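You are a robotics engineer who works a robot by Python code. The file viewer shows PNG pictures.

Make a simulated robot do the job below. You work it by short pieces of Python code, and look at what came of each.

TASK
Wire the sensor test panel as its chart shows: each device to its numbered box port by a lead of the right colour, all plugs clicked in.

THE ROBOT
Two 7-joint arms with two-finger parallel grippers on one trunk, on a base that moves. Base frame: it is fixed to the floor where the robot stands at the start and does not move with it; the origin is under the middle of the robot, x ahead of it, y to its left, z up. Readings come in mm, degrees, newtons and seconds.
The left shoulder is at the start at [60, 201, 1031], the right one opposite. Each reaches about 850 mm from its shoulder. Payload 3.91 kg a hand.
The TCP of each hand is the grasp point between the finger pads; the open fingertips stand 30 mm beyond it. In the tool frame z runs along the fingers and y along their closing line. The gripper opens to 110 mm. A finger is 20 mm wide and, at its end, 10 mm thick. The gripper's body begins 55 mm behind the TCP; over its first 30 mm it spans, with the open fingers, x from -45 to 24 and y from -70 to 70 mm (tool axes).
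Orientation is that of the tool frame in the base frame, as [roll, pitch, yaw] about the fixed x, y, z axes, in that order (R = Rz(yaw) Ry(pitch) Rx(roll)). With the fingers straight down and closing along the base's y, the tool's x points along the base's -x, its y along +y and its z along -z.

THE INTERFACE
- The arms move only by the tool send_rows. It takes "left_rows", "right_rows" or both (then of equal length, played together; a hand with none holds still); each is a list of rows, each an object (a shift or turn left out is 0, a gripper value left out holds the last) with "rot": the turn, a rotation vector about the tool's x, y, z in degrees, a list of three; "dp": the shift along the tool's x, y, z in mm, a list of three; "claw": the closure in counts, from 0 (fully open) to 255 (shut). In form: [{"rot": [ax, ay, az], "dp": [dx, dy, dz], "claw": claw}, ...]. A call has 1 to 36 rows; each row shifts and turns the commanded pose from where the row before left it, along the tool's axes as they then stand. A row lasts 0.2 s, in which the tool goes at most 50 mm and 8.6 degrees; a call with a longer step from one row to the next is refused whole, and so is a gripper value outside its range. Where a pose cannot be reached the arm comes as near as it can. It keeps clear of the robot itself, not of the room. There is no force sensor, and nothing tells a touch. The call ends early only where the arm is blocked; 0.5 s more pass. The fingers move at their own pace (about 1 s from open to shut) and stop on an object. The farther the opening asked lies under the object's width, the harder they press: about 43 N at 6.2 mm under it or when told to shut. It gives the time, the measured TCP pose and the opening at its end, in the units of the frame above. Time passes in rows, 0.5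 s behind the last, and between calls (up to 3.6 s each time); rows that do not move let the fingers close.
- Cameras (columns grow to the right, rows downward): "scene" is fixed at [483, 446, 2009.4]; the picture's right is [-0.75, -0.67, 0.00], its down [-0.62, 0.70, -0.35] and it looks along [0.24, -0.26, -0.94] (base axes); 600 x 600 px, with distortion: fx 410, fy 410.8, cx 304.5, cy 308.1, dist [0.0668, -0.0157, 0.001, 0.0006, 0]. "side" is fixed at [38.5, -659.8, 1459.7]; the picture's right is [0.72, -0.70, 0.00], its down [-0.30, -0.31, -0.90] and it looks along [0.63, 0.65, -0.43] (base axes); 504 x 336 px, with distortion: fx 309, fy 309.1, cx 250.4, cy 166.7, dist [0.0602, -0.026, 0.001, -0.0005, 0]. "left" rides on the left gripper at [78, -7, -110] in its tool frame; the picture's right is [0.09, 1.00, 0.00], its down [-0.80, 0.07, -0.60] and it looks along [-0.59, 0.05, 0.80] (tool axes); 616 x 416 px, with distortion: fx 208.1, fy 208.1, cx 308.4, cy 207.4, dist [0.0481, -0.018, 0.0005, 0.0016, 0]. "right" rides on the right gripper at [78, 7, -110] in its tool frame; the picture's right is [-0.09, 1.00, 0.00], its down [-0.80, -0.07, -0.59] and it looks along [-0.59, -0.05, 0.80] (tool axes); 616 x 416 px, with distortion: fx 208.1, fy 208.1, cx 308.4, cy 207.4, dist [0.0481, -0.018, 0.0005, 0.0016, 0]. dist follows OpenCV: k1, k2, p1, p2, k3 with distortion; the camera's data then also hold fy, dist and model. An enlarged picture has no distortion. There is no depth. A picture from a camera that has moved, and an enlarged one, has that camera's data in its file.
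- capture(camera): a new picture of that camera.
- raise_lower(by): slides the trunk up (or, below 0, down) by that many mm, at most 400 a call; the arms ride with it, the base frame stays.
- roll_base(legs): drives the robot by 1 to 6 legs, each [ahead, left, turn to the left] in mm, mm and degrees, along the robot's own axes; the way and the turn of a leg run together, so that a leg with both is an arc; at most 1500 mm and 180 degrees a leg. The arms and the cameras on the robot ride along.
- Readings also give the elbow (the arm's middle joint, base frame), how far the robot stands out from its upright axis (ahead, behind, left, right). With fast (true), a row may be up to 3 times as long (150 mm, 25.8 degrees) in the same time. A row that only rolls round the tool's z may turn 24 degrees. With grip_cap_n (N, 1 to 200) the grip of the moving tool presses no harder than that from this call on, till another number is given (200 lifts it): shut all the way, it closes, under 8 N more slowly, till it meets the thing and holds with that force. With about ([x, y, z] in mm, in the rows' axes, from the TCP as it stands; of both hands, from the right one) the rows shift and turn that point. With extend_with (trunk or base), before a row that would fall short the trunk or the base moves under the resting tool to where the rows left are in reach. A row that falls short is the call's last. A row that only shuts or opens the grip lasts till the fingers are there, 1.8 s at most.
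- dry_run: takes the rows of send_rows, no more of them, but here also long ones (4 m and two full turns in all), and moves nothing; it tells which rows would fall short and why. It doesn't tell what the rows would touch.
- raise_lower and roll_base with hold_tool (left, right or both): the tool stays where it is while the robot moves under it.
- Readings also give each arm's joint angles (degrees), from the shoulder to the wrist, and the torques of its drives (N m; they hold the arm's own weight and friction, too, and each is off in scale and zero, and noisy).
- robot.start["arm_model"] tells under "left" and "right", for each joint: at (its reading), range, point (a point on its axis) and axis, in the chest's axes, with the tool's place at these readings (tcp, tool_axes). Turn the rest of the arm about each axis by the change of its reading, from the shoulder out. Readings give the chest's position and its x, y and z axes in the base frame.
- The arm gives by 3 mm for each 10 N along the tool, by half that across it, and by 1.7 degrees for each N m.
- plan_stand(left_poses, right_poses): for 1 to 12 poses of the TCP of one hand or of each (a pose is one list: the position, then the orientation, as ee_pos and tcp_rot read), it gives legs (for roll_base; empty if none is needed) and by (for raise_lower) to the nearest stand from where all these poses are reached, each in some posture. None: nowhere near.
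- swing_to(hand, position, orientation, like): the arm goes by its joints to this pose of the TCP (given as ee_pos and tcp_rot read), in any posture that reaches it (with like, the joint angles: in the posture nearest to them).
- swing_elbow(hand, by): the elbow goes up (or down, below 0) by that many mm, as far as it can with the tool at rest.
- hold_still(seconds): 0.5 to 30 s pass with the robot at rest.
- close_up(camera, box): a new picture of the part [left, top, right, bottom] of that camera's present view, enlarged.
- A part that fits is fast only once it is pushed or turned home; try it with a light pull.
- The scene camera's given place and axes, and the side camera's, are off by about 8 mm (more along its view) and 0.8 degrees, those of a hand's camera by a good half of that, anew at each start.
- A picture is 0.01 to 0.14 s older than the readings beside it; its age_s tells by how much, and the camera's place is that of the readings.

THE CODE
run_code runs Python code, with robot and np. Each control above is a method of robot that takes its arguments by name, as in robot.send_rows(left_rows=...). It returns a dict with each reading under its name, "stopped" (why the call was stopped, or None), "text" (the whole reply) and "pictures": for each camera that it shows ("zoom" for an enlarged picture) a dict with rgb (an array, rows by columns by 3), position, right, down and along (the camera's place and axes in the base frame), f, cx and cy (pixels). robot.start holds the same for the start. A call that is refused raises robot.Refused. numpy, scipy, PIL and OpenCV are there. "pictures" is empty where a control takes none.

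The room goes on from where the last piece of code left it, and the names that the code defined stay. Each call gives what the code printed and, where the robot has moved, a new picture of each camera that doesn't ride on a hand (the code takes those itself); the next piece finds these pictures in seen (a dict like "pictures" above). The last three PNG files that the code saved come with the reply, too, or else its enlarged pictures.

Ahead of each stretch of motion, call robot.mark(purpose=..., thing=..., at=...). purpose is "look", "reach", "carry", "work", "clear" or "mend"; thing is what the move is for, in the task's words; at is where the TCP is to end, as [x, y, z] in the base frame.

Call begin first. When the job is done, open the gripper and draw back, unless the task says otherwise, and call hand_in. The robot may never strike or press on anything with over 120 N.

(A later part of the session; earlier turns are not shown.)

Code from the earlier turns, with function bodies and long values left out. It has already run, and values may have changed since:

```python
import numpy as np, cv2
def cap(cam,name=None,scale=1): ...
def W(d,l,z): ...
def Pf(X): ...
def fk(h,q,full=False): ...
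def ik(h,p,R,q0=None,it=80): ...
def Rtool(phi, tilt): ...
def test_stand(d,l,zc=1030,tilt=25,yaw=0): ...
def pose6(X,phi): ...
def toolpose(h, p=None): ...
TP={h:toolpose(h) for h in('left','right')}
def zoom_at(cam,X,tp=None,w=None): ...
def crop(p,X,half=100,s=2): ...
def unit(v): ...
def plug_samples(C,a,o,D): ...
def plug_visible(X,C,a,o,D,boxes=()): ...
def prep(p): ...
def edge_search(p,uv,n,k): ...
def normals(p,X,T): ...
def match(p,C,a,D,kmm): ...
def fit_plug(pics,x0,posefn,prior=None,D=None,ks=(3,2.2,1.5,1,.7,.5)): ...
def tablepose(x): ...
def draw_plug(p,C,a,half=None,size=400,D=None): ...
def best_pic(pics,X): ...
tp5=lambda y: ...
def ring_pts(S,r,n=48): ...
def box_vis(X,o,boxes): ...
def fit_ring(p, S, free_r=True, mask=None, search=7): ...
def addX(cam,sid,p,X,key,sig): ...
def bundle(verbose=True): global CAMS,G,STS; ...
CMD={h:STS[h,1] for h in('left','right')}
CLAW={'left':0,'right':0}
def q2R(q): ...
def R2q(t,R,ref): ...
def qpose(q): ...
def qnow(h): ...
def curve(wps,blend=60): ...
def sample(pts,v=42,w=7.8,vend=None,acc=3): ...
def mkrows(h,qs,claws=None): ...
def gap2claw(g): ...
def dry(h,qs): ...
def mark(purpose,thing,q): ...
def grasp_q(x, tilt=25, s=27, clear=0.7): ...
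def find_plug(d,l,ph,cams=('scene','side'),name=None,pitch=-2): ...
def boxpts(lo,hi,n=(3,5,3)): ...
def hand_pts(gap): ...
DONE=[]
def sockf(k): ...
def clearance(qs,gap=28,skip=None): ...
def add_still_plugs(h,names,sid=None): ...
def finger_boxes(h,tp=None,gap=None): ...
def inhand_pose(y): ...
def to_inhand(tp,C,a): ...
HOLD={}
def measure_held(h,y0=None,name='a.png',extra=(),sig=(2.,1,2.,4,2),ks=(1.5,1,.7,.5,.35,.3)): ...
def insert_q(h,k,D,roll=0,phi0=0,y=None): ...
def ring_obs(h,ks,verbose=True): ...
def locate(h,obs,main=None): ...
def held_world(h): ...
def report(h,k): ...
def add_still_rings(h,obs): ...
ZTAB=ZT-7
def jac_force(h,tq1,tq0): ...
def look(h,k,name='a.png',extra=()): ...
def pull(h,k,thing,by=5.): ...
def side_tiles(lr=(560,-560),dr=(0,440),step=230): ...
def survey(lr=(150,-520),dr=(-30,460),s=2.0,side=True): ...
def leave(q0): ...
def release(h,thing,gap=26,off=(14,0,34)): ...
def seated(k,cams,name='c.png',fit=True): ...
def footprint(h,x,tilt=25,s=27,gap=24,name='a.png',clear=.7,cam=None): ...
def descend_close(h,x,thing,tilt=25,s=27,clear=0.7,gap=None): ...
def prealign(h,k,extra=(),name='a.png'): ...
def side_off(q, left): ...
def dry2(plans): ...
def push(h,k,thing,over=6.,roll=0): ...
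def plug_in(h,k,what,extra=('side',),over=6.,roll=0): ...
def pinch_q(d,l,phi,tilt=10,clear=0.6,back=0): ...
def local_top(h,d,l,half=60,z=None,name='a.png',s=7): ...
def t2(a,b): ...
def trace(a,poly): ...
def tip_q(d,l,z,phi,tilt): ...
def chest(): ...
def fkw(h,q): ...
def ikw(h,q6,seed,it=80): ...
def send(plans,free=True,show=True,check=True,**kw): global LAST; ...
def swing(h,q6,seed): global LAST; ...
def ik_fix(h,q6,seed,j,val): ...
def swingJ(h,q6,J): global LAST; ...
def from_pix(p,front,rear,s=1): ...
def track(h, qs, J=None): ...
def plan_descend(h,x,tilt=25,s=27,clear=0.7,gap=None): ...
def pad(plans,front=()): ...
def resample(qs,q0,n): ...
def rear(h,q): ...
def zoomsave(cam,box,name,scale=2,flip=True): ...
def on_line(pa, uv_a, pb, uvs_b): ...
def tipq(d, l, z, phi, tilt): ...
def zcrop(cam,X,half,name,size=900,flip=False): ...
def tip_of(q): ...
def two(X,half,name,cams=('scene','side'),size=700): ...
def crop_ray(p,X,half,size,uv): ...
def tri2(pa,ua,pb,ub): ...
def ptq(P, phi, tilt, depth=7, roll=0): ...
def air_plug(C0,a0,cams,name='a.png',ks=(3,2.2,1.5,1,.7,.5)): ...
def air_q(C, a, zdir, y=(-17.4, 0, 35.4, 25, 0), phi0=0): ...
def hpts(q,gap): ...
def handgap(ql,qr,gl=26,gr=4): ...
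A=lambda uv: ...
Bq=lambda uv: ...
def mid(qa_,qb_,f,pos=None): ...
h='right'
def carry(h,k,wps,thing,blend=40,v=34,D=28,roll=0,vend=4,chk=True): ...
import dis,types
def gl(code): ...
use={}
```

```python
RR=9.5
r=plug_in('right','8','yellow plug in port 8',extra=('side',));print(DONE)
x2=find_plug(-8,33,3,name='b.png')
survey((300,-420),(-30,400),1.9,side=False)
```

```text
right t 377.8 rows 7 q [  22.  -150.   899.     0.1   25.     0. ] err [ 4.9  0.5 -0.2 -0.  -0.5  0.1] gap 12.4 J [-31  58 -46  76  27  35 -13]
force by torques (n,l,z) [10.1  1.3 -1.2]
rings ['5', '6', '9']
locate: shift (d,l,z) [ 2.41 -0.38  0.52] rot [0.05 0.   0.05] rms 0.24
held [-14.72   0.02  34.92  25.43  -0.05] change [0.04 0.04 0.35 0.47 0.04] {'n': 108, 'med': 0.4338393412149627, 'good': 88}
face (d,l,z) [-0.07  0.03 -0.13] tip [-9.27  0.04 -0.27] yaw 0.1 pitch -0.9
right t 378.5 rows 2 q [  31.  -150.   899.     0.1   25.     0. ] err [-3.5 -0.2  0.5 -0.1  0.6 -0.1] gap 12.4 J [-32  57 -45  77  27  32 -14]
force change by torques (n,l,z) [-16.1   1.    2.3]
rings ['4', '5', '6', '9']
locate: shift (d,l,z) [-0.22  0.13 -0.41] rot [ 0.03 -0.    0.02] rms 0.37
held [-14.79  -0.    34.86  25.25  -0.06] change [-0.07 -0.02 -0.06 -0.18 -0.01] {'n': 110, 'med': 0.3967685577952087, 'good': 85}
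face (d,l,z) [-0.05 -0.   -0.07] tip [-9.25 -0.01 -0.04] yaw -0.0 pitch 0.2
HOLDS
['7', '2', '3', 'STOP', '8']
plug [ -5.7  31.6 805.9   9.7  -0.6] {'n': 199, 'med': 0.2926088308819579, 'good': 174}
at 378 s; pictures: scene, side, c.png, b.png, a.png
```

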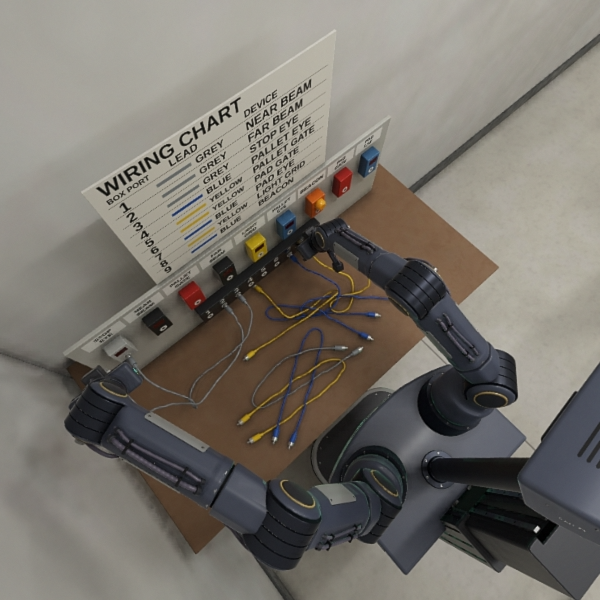

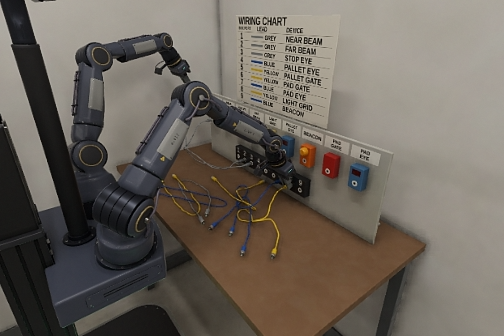

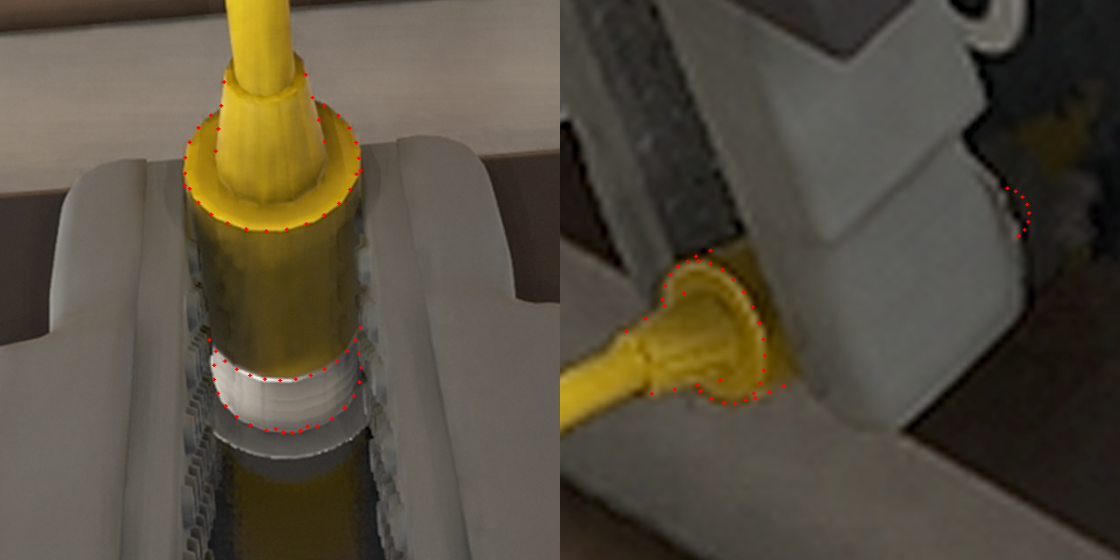

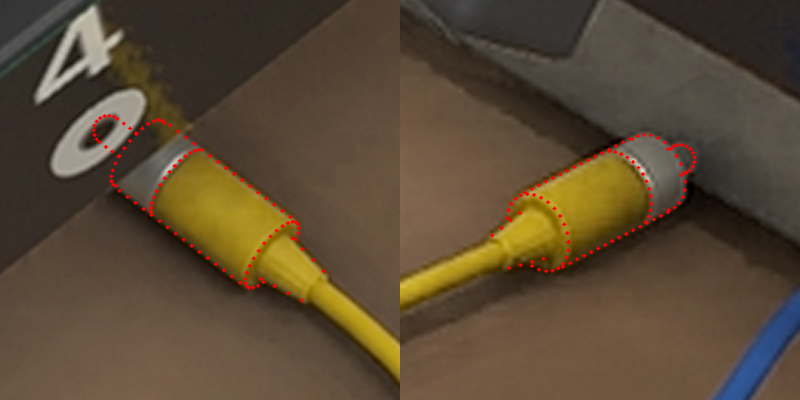

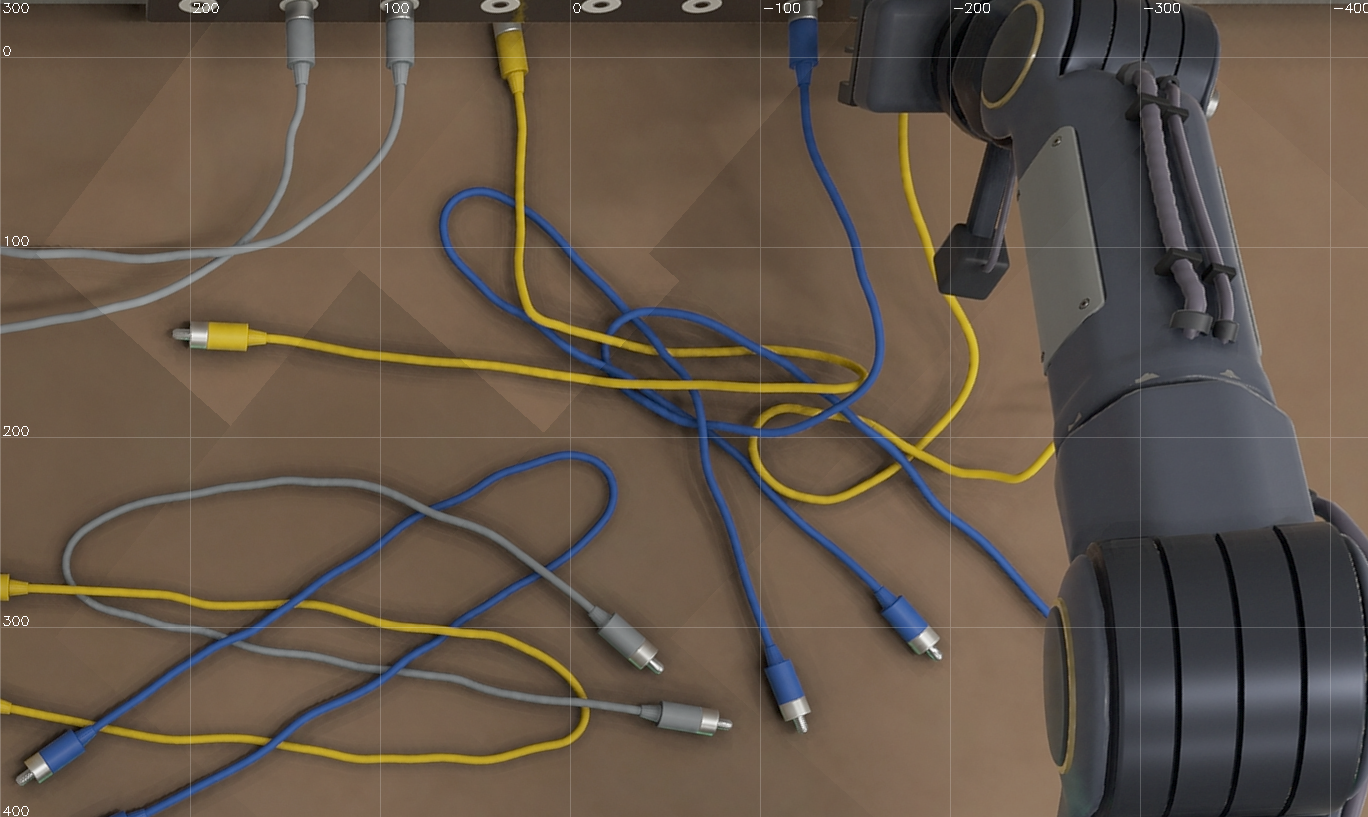

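```python
for tl,s_ in ((25,27),(30,28),(35,29),(40,30)):
    qg=grasp_q(x2,tl,s_);print(tl,clearance([qg],24),np.round(track('right',[qnow('right'),qg+[30,0,40,0,0,0],qg])[-1]))
```

```text
25 {'fing-panel': (-15.4, 0), 'fing-table': (0.3, 0), 'dome': (173.3, 0), 'plugs': (1.8, 0), 'body-panel': (-10.2, 0), 'body-table': (71.0, 0)} [-38.  77. -43.  60.  28.  35.  -3.]
30 {'fing-panel': (-13.6, 0), 'fing-table': (0.3, 0), 'dome': (173.8, 0), 'plugs': (1.2, 0), 'body-panel': (0.3, 0), 'body-table': (63.6, 0)} [-40.  75. -41.  66.  30.  26.  -5.]
35 {'fing-panel': (-11.7, 0), 'fing-table': (0.3, 0), 'dome': (175.3, 0), 'plugs': (2.9, 0), 'body-panel': (10.7, 0), 'body-table': (51.1, 0)} [-41.  74. -39.  72.  31.  16.  -8.]
40 {'fing-panel': (-9.7, 0), 'fing-table': (0.3, 0), 'dome': (178.3, 0), 'plugs': (7.5, 0), 'body-panel': (21.2, 0), 'body-table': (38.2, 0)} [-41.  72. -36.  77.  32.   7. -11.]
at 378 s; pictures: none, as the robot has not moved
```

```python
def along(q,dz):
    t,R=qpose(q);o=np.array(q,float);o[:3]=Pf(t+R[:,2]*dz);return o
def leave_to(h,wps,thing,gap=24,off=(12,0,36),blend=40,v=40,purpose='reach',other=None,**kw):
    CMD[h]=TP[h];q0=qnow(h);wp=[q0,q0+np.r_[off,0,0,0]]+[np.array(w,float) for w in wps]
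    bl=[18]+([blend]*(len(wp)-3) if not hasattr(blend,'__len__') else list(blend))
    qs=[q0]+list(sample(curve(wp,blend=bl),v=v));print(len(qs),clearance(qs[3:],gap))
    pl={h:(qs,[gap2claw(gap)]+[None]*(len(qs)-1))}
    if other: pl.update(other);pl=pad(pl)
    n=len(pl[h][0]);t=dry2({k:v[0][:36] for k,v in pl.items()});assert 'every row is in reach' in t,t
    mark(purpose,thing,qs[-1])
    for i in range(0,n,36): ok=send({k:(v[0][i:i+36],v[1][i:i+36]) for k,v in pl.items()},free=True,**kw)
    CLAW[h]=gap2claw(gap);return ok
h='right';qg=grasp_q(x2,36,29);qa=along(qg,-55)+[6,0,4,0,0,0];print(qa)
ok=leave_to(h,[[72,-60,945,3,30,0],qa+[12,-6,35,0,0,0],qa],'yellow lead, plug for port 6',blend=[40,25],v=36)
x2=find_plug(x2[0],x2[1],x2[3],cams=('right','side'),name='b.png')
p=cap('right','a.png',1.6)
```

```text
[ 55.37  22.23 877.84   9.68  36.     0.  ]
10 {'fing-panel': (26.3, 6), 'fing-table': (48.8, 6), 'dome': (40.4, 0), 'plugs': (26.8, 0), 'body-panel': (39.6, 0), 'body-table': (97.1, 6)}
right t 381.3 rows 10 q [ 55.4  22.2 877.8   9.7  36.    0. ] err [ 3.   1.8  0.2 -0.1 -0.6  0.3] gap 24.3 J [-47  64 -40  84  28  15  -7]
plug [ -8.6  32.1 806.1   9.5  -0.3] {'n': 187, 'med': 0.42024209039808147, 'good': 141}
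at 381 s; pictures: scene, side, b.png, a.png
```

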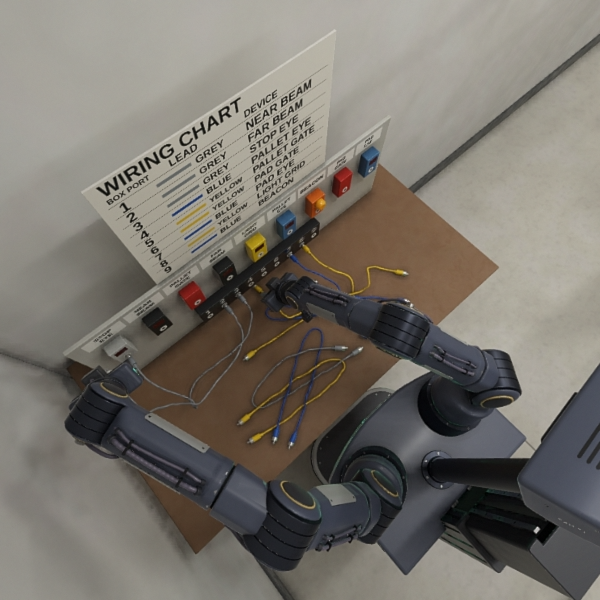

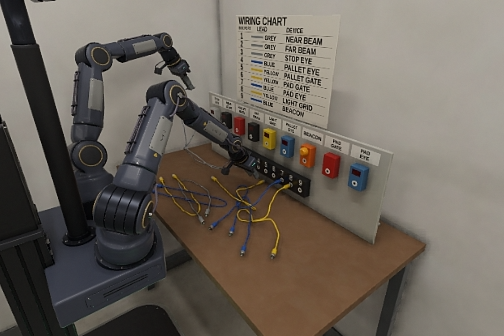

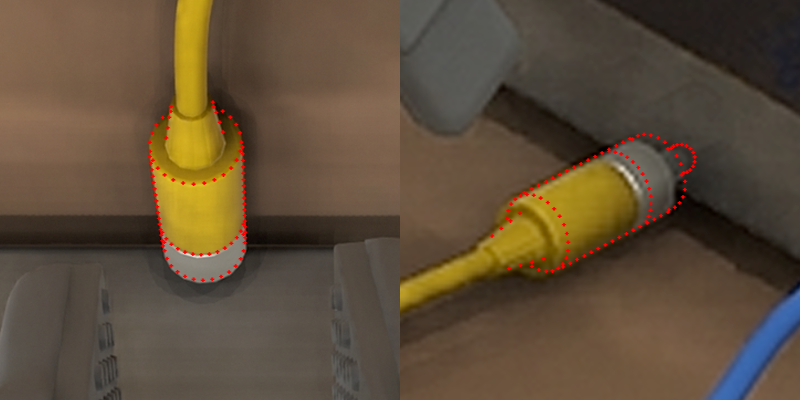

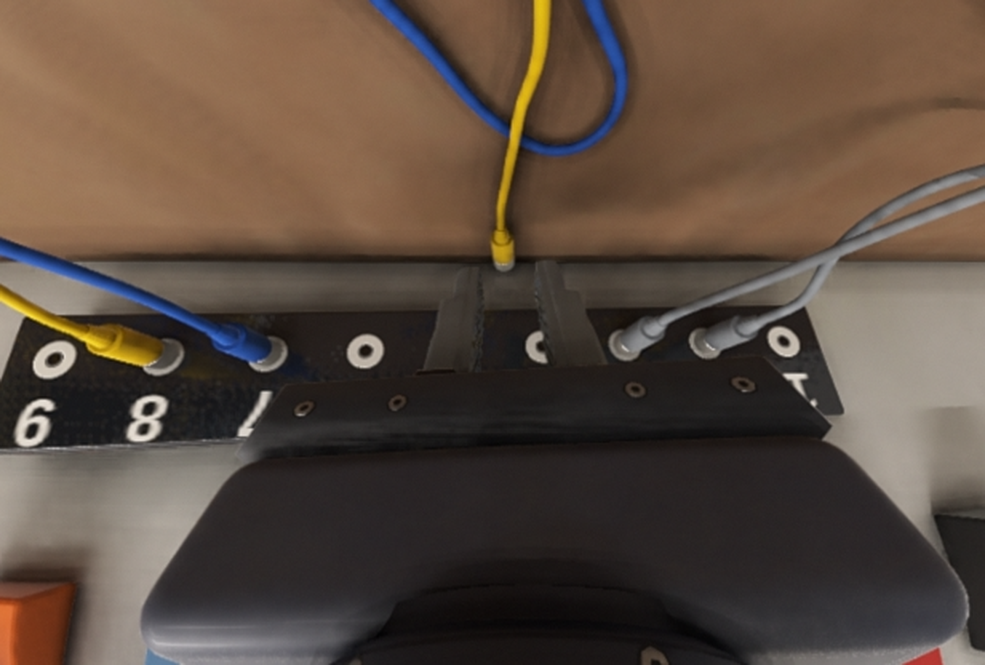

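```python
x2=find_plug(x2[0],x2[1],x2[3],cams=('right',))
def slide_close(h,x,thing,tilt,s,clear=.7,back=22):
    CMD[h]=TP[h];q0=qnow(h);qg=grasp_q(x,tilt,s,clear);qg[3]+=360*round((q0[3]-qg[3])/360)
    qs=list(sample(curve([q0,along(qg,-back),qg],blend=10),v=22,acc=2,vend=3));print(clearance(qs,24))
    mark('reach',thing,qg);ok=send({h:(qs+[qg],[None]*len(qs)+[255])},free=False)
    y=to_inhand(qpose(qg),*tablepose(x));y[1]=0;y[4]=0;HOLD[h]=y;return ok
ok=slide_close(h,x2,'yellow lead, plug for port 6',36,29)
y,im=measure_held(h,extra=(),ks=(2.5,1.5,1,.7,.5,.35,.3),name='a.png')
print(insert_q(h,'6',28),clearance([insert_q(h,'6',0)],13))
```

```text
plug [ -8.9  32.2 806.2   9.5   0.9] {'n': 95, 'med': 0.2825401659537301, 'good': 70}
{'fing-panel': (-14.7, 4), 'fing-table': (0.3, 4), 'dome': (163.4, 0), 'plugs': (1.5, 4), 'body-panel': (9.5, 4), 'body-table': (48.6, 4)}
right t 383.2 rows 6 q [ 14.3  28.3 829.3   9.5  36.    0. ] err [ 0.3 -2.1  0.7  0.1 -0.  -0.1] gap 12.2 J [-40  73 -38  72  29  15  -6]
held [-15.51   0.33  40.08  36.15   0.74] change [ 2.19  0.33 -1.1   1.01  0.74] {'n': 63, 'med': 0.4133750467161459, 'good': 45}
[ 64.16 -49.87 897.12  -0.74  36.15   0.  ] {'fing-panel': (10.2, 0), 'fing-table': (68.1, 0), 'dome': (99.1, 0), 'plugs': (22.3, 0), 'body-panel': (36.2, 0), 'body-table': (116.0, 0)}
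at 383 s; pictures: scene, side, a.png
```

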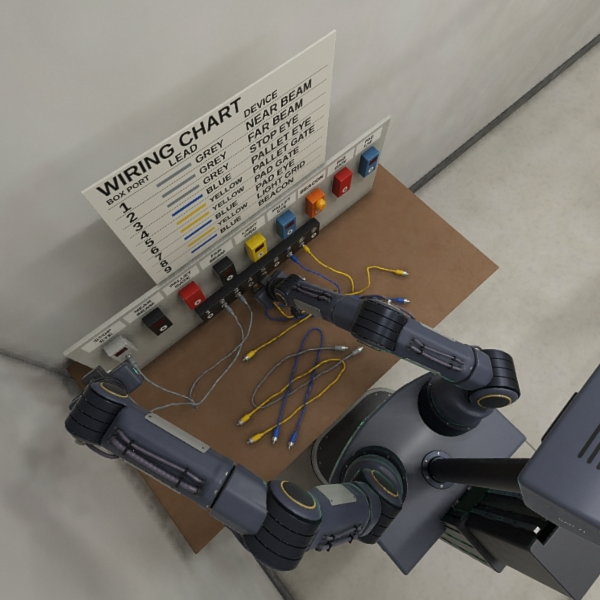

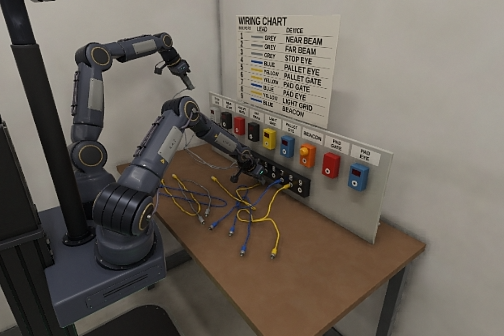

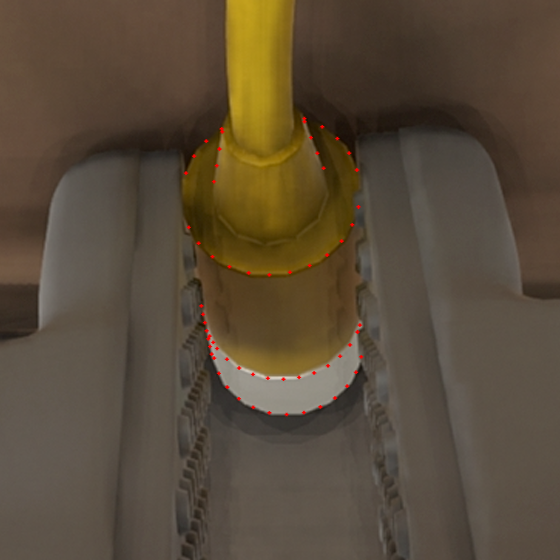

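```python
ok=carry(h,'6',[lambda a,b:a+[48,-8,14,-2,0,0],lambda a,b:b+[12,18,-4,0,0,0]],'yellow lead, plug to port 6',blend=[16,18],v=28,chk=False)
obs=prealign(h,'6',extra=('side',),name='a.png')
```

```text
8 {'fing-panel': (-5.5, 0), 'fing-table': (3.1, 0), 'dome': (99.1, 8), 'plugs': (8.3, 0), 'body-panel': (17.9, 0), 'body-table': (51.4, 0)}
right t 385.3 rows 8 q [ 64.2 -49.9 897.1  -0.7  36.1   0. ] err [ 0.4  1.2  0.7 -0.5 -0.1  0.2] gap 12.2 J [-48  60 -47  90  29  14  -2]
rings [('4', np.float64(9.49), 48), ('5', np.float64(9.47), 34), ('6', np.float64(9.42), 27), ('9', np.float64(9.45), 48)]
locate: shift (d,l,z) [ 0.98  0.02 -0.16] rot [ 0.1  0.  -0.1] rms 0.31
held [-15.91   0.31  40.76  36.11   0.77] change [-0.4  -0.03  0.68 -0.04  0.03] {'n': 103, 'med': 0.2867169647516708, 'good': 95}
face (d,l,z) [28.55  0.57 -0.14] tip [19.35  0.52 -0.15] yaw -0.3 pitch -0.0
at 385 s; pictures: scene, side, a.png
```

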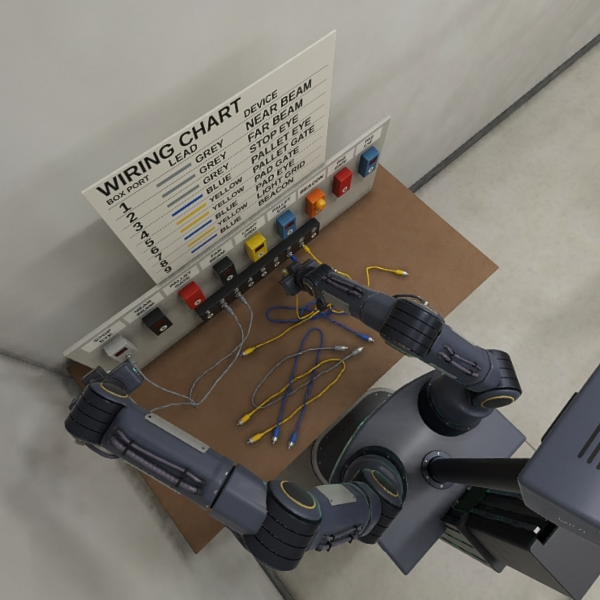

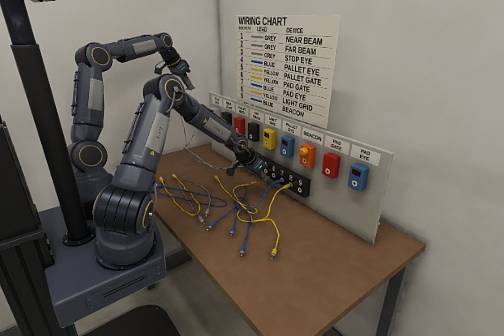

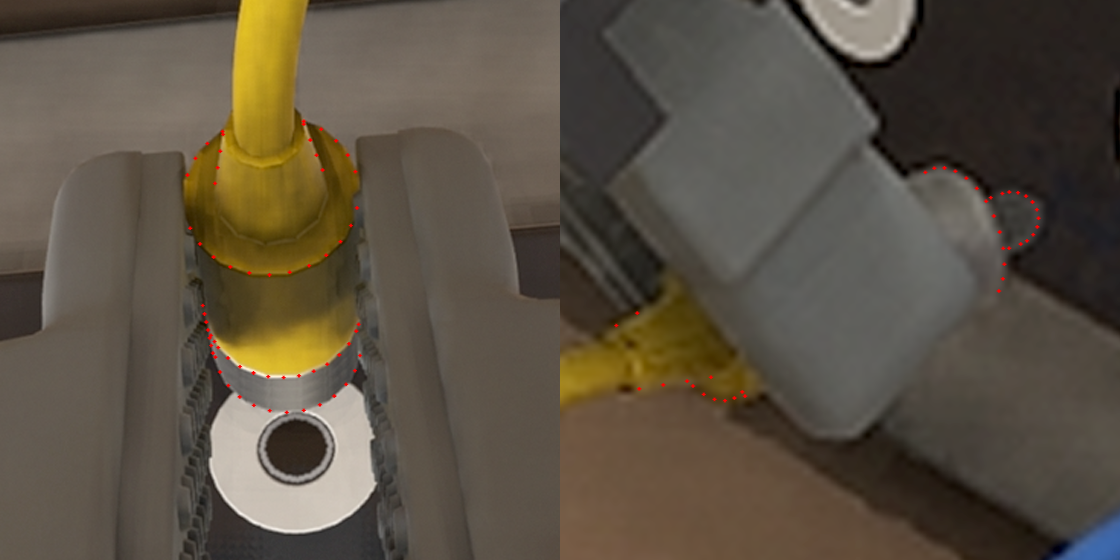

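```python
r=plug_in('right','6','yellow plug in port 6',extra=('side',));print(DONE)
x3=find_plug(150,178,88,name='b.png')
survey((400,-420),(-30,400),1.7,side=False)
```

```text
right t 387.2 rows 7 q [ 30.9 -49.8 897.5  -0.8  36.1   0. ] err [ 5.3  0.2  1.   0.1 -0.6  0.1] gap 12.1 J [-45  64 -48  83  32  19  -5]
force by torques (n,l,z) [13.5 -0.8 -2.7]
rings ['4', '5', '9']
locate: shift (d,l,z) [ 1.94 -0.05 -0.52] rot [0.02 0.02 0.  ] rms 0.23
held [-15.5    0.1   40.72  36.69   0.25] change [ 0.4  -0.2  -0.04  0.58 -0.52] {'n': 97, 'med': 0.4721285844716707, 'good': 69}
face (d,l,z) [ 0.17  0.02 -0.26] tip [-9.03 -0.04 -0.42] yaw -0.4 pitch -1.0
right t 387.9 rows 2 q [ 39.9 -49.8 897.5  -0.8  36.1   0. ] err [-3.4  0.   0.3  0.1  0.3  0.1] gap 12.1 J [-46  63 -48  84  32  17  -6]
force change by torques (n,l,z) [-20.6   1.5   5. ]
rings ['4', '5', '9']
locate: shift (d,l,z) [-0.68  0.05 -0.43] rot [ 0.04 -0.    0.06] rms 0.29
held [-15.49   0.05  40.78  36.71   0.22] change [ 0.01 -0.05  0.06  0.02 -0.03] {'n': 99, 'med': 0.4812476953398287, 'good': 69}
face (d,l,z) [ 0.2  -0.03 -0.34] tip [-9.   -0.08 -0.41] yaw -0.4 pitch -0.4
HOLDS
['7', '2', '3', 'STOP', '8', '6']
plug [148.5 174.9 804.1  87.1  -0.7] {'n': 53, 'med': 0.614336753341071, 'good': 37}
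at 388 s; pictures: scene, side, c.png, b.png, a.png
```

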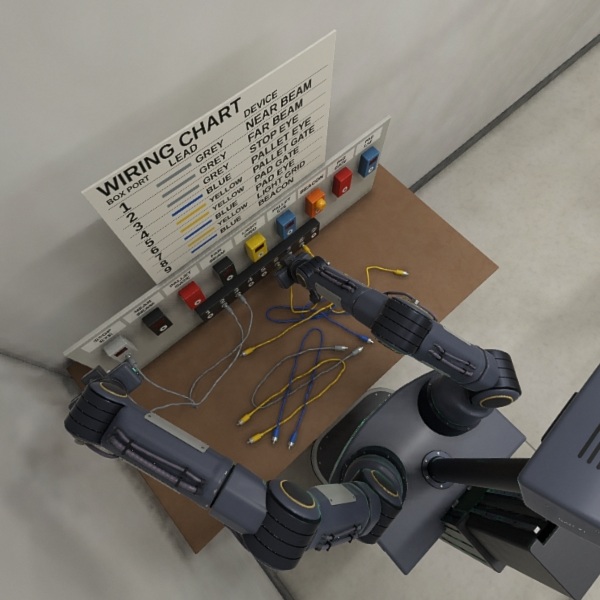

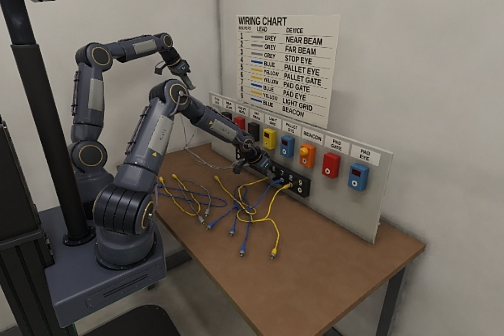

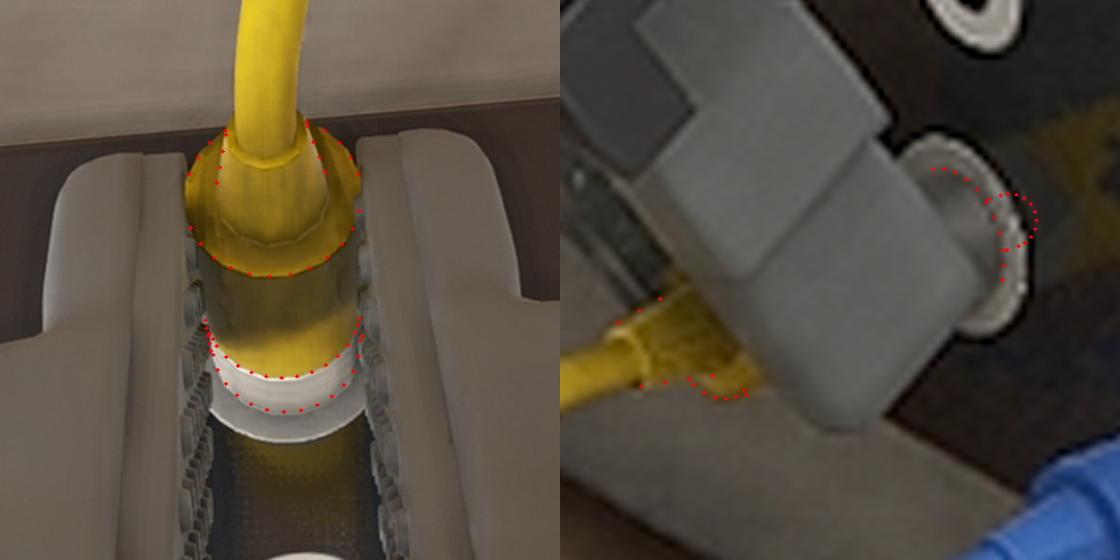

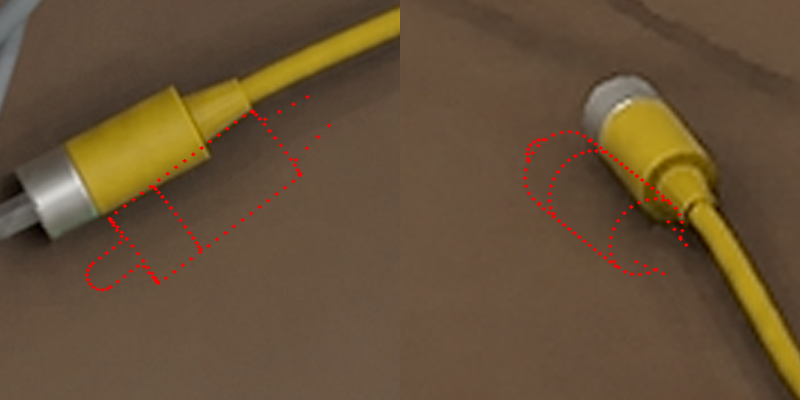

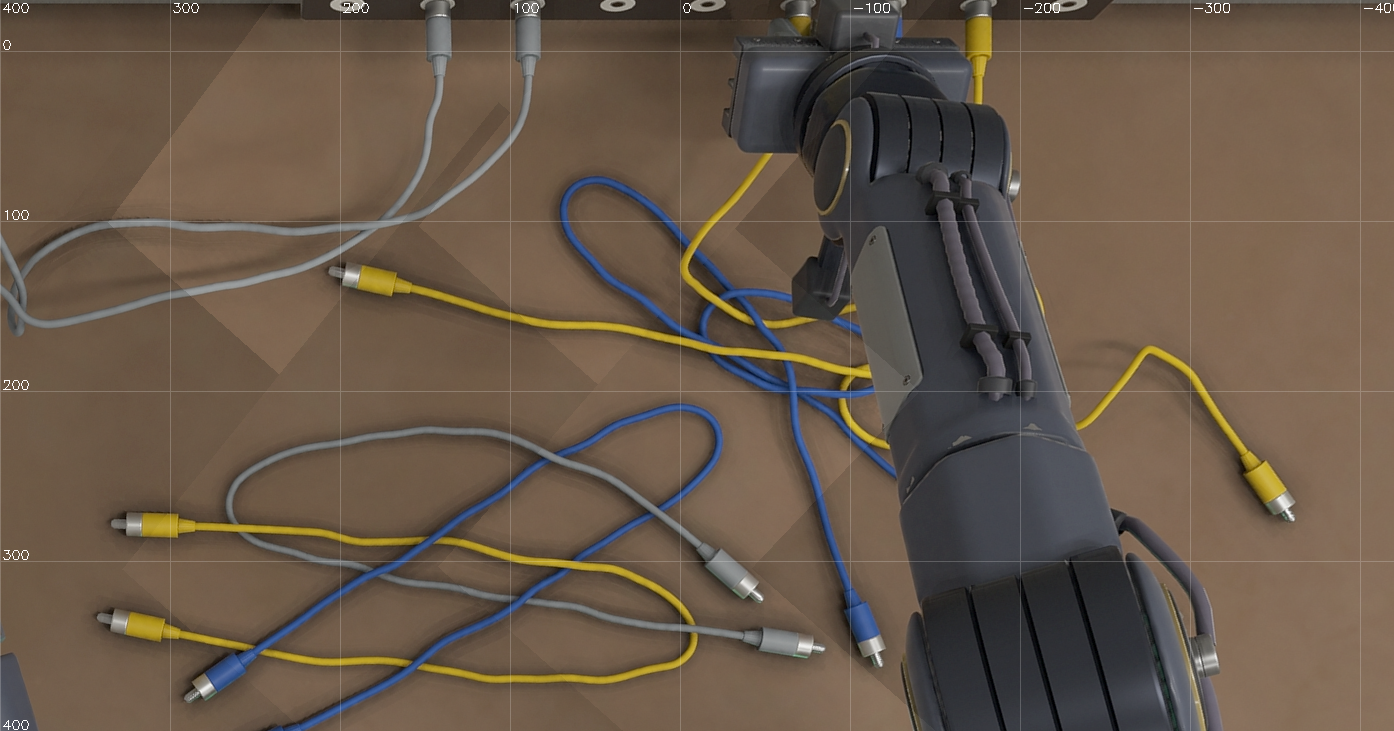

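```python
x3=find_plug(134,183,79)
qg=grasp_q(x3,30,28);qa=along(qg,-60)+[4,-6,4,0,0,0];print(qa)
ok=leave_to(h,[[115,30,965,35,32,0],qa+[0,-14,30,-5,0,0],qa],'yellow lead, plug for PAD GATE',blend=[45,22],v=38)
x3=find_plug(x3[0],x3[1],x3[3],cams=('right',),name='b.png')
p=cap('right','a.png',1.6)
```

```text
plug [133.8 183.1 805.9  77.7   0.3] {'n': 216, 'med': 0.28305159583174017, 'good': 204}
[148.33 128.91 886.14  77.72  30.     0.  ]
14 {'fing-panel': (37.9, 0), 'fing-table': (56.3, 10), 'dome': (109.1, 0), 'plugs': (30.5, 0), 'body-panel': (60.8, 0), 'body-table': (119.6, 10)}
right t 391.6 rows 14 q [148.3 128.9 886.1  77.7  30.    0. ] err [ 1.4  0.3 -0.6 -0.  -0.3  0.2] gap 24.5 J [-29  57  -5  79  17  35 -65]
plug [132.7 184.5 806.2  77.6   0.3] {'n': 97, 'med': 0.3139054351514659, 'good': 78}
at 392 s; pictures: scene, side, b.png, a.png
```

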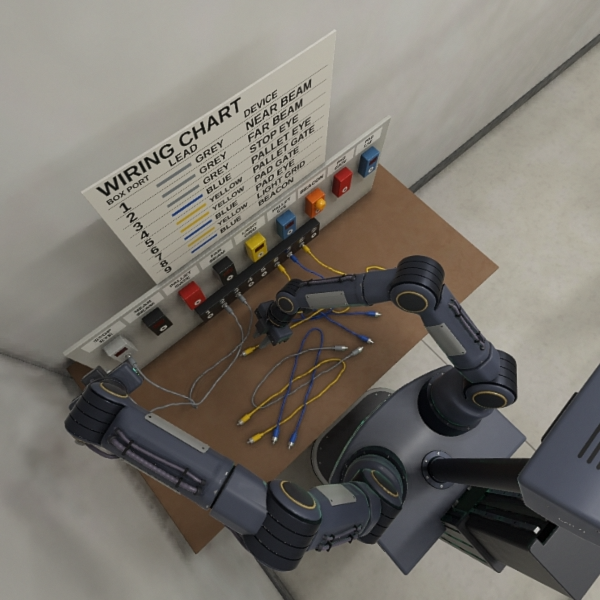

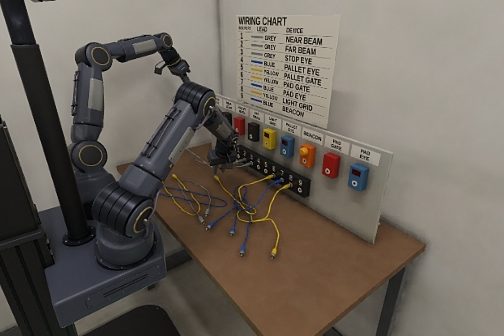

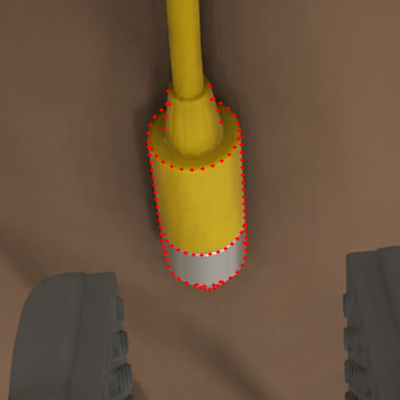

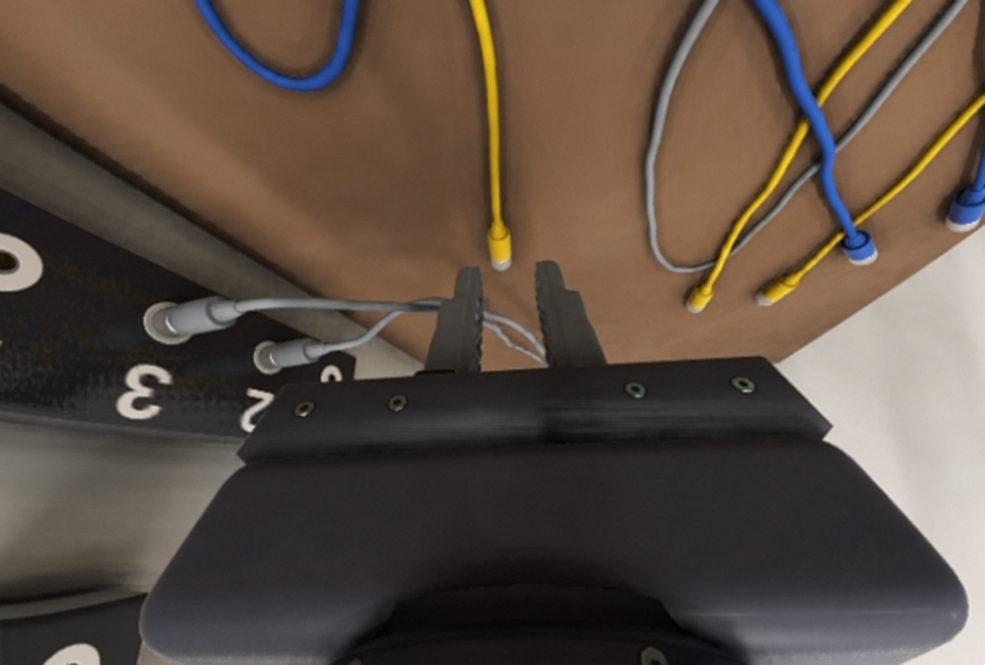

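```python
ok=slide_close(h,x3,'yellow lead, plug for PAD GATE',30,28)
y,im=measure_held(h,extra=(),ks=(2.5,1.5,1,.7,.5,.35,.3),name='a.png')
y,im=measure_held('left',extra=(),ks=(2.5,1.5,1,.7,.5,.35,.3),name='b.png')
for h_ in ('left','right'): CMD[h_]=TP[h_]
qR0,qL0=qnow('right'),qnow('left');qiR=insert_q('right','PDG',28);qiL=insert_q('left','FAR',28)
wr=[qR0,qR0+[12,-35,70,0,0,0],[150,30,1050,50,30,0],[135,-170,1105,22,30,0],[115,-400,1070,3,30,0],qiR+[36,-20,8,0,0,0],qiR]
sr=list(sample(curve(wr,blend=[30,70,80,50,18])))
wl=[qL0,[108,385,1075,0,28,0],[98,200,1048,0,26,0],qiL+[30,8,8,0,0,0],qiL]
sl=list(sample(curve(wl,blend=[50,60,18]),v=34))
pl=pad({'left':(sl,None),'right':(sr,None)},front=('left',))
print(len(sr),len(sl),dry2({k:v[0] for k,v in pl.items()}),min(handgap(a,b,13,13) for a,b in zip(pl['left'][0],pl['right'][0])))
print([round(np.linalg.norm(rear('right',q)-[170,-155,ZTAB+15])) for q in sr])
print(clearance(sr[3:]+[insert_q('right','PDG',0)],13),clearance(sl+[insert_q('left','FAR',0)],13))
```

```text
{'fing-panel': (105.8, 4), 'fing-table': (0.3, 4), 'dome': (217.1, 0), 'plugs': (15.6, 4), 'body-panel': (69.7, 4), 'body-table': (63.6, 4)}
right t 393.6 rows 6 q [136.8 165.5 830.2  77.6  30.    0. ] err [ 0.2  0.7 -0.1  0.1 -0.  -0.1] gap 12.0 J [-29  68  -4  72  18  32 -66]
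held [-16.72   0.07  37.23  30.01  -0.  ] change [ 1.1   0.07 -0.63  0.34 -0.  ] {'n': 55, 'med': 0.3557842642161299, 'good': 38}
held [-15.91   0.75  34.53  25.8    1.36] change [-0.33  0.26 -0.14 -0.41  0.55] {'n': 49, 'med': 0.69297942440628, 'good': 33}
21 15 every row is in reach 280.1274627419438
[310, 299, 285, 274, 268, 268, 267, 264, 257, 254, 256, 260, 266, 273, 284, 299, 319, 309, 275, 267, 265]
{'fing-panel': (9.5, 18), 'fing-table': (106.6, 0), 'dome': (50.7, 18), 'plugs': (76.1, 0), 'body-panel': (25.0, 18), 'body-table': (169.9, 0)} {'fing-panel': (7.0, 15), 'fing-table': (192.9, 14), 'dome': (235.8, 15), 'plugs': (66.3, 4), 'body-panel': (14.7, 15), 'body-table': (262.9, 14)}
at 394 s; pictures: scene, side, a.png, b.png
```

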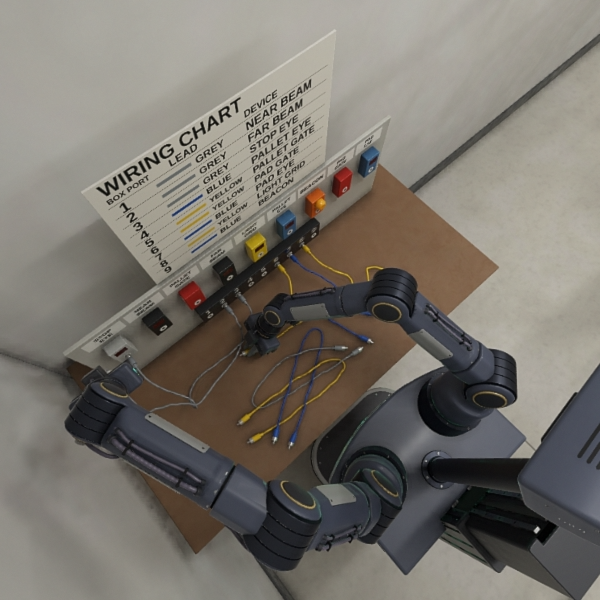

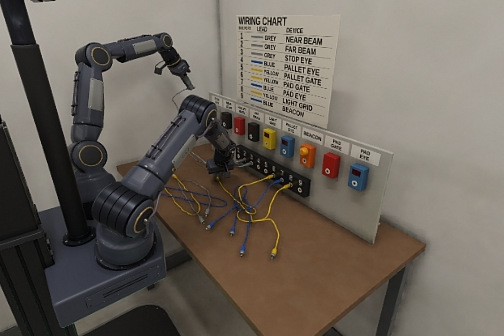

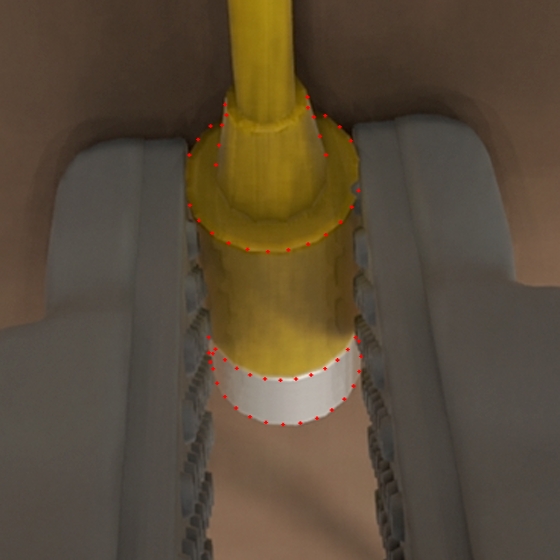

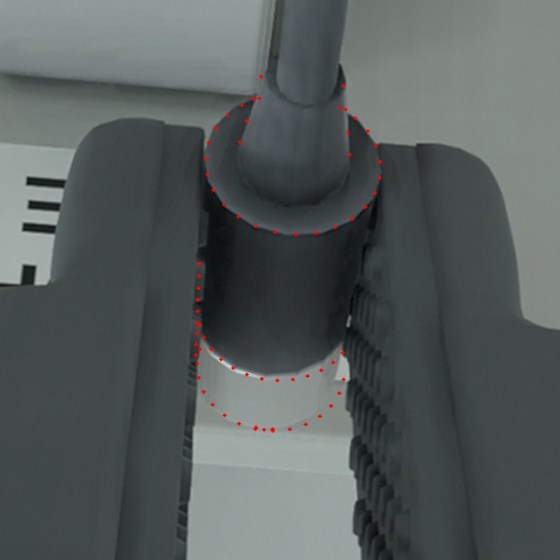

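```python
print(qnow('left'),qnow('right'))
print(HOLD, DONE)
for h in pl:
    print(h)
    for q,c in zip(*pl[h]): print(np.round(q,0),c)
import inspect
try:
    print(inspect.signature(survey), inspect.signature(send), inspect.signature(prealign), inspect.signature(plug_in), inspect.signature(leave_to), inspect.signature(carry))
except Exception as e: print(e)
survey()
```

```text
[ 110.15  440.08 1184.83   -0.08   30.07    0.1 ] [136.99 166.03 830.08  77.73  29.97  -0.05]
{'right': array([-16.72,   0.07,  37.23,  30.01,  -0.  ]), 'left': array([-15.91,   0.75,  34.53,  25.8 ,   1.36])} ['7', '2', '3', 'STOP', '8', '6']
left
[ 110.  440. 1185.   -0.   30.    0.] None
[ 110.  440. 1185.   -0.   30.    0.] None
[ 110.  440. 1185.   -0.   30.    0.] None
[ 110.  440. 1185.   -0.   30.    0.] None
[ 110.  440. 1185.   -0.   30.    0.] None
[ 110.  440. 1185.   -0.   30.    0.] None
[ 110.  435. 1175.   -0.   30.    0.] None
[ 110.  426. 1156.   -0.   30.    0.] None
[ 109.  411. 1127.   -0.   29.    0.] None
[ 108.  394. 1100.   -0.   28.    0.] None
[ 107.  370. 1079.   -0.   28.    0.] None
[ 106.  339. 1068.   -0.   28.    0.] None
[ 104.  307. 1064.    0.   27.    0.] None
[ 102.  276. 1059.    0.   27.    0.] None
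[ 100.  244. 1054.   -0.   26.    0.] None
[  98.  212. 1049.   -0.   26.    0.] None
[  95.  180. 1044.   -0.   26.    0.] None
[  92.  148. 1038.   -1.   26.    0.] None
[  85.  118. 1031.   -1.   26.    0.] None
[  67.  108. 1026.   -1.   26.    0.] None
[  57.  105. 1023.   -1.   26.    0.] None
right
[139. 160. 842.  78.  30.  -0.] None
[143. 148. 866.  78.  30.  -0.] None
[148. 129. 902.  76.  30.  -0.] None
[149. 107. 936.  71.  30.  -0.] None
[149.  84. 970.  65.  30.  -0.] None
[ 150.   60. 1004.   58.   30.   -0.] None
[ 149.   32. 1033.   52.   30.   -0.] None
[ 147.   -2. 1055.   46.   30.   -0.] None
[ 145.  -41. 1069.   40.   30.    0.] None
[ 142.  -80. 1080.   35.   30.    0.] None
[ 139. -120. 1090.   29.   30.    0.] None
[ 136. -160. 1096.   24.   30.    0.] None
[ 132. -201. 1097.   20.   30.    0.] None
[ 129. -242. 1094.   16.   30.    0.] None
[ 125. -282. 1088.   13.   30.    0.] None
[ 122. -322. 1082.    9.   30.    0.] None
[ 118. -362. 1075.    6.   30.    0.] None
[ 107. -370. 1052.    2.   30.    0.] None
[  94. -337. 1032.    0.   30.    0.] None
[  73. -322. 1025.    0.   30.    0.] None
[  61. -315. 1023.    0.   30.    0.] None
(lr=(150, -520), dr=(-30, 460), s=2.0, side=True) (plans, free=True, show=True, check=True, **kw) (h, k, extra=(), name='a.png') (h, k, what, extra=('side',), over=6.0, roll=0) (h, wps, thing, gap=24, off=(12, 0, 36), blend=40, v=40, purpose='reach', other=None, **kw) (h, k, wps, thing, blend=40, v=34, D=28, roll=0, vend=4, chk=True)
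at 394 s; pictures: a.png, b.png
```

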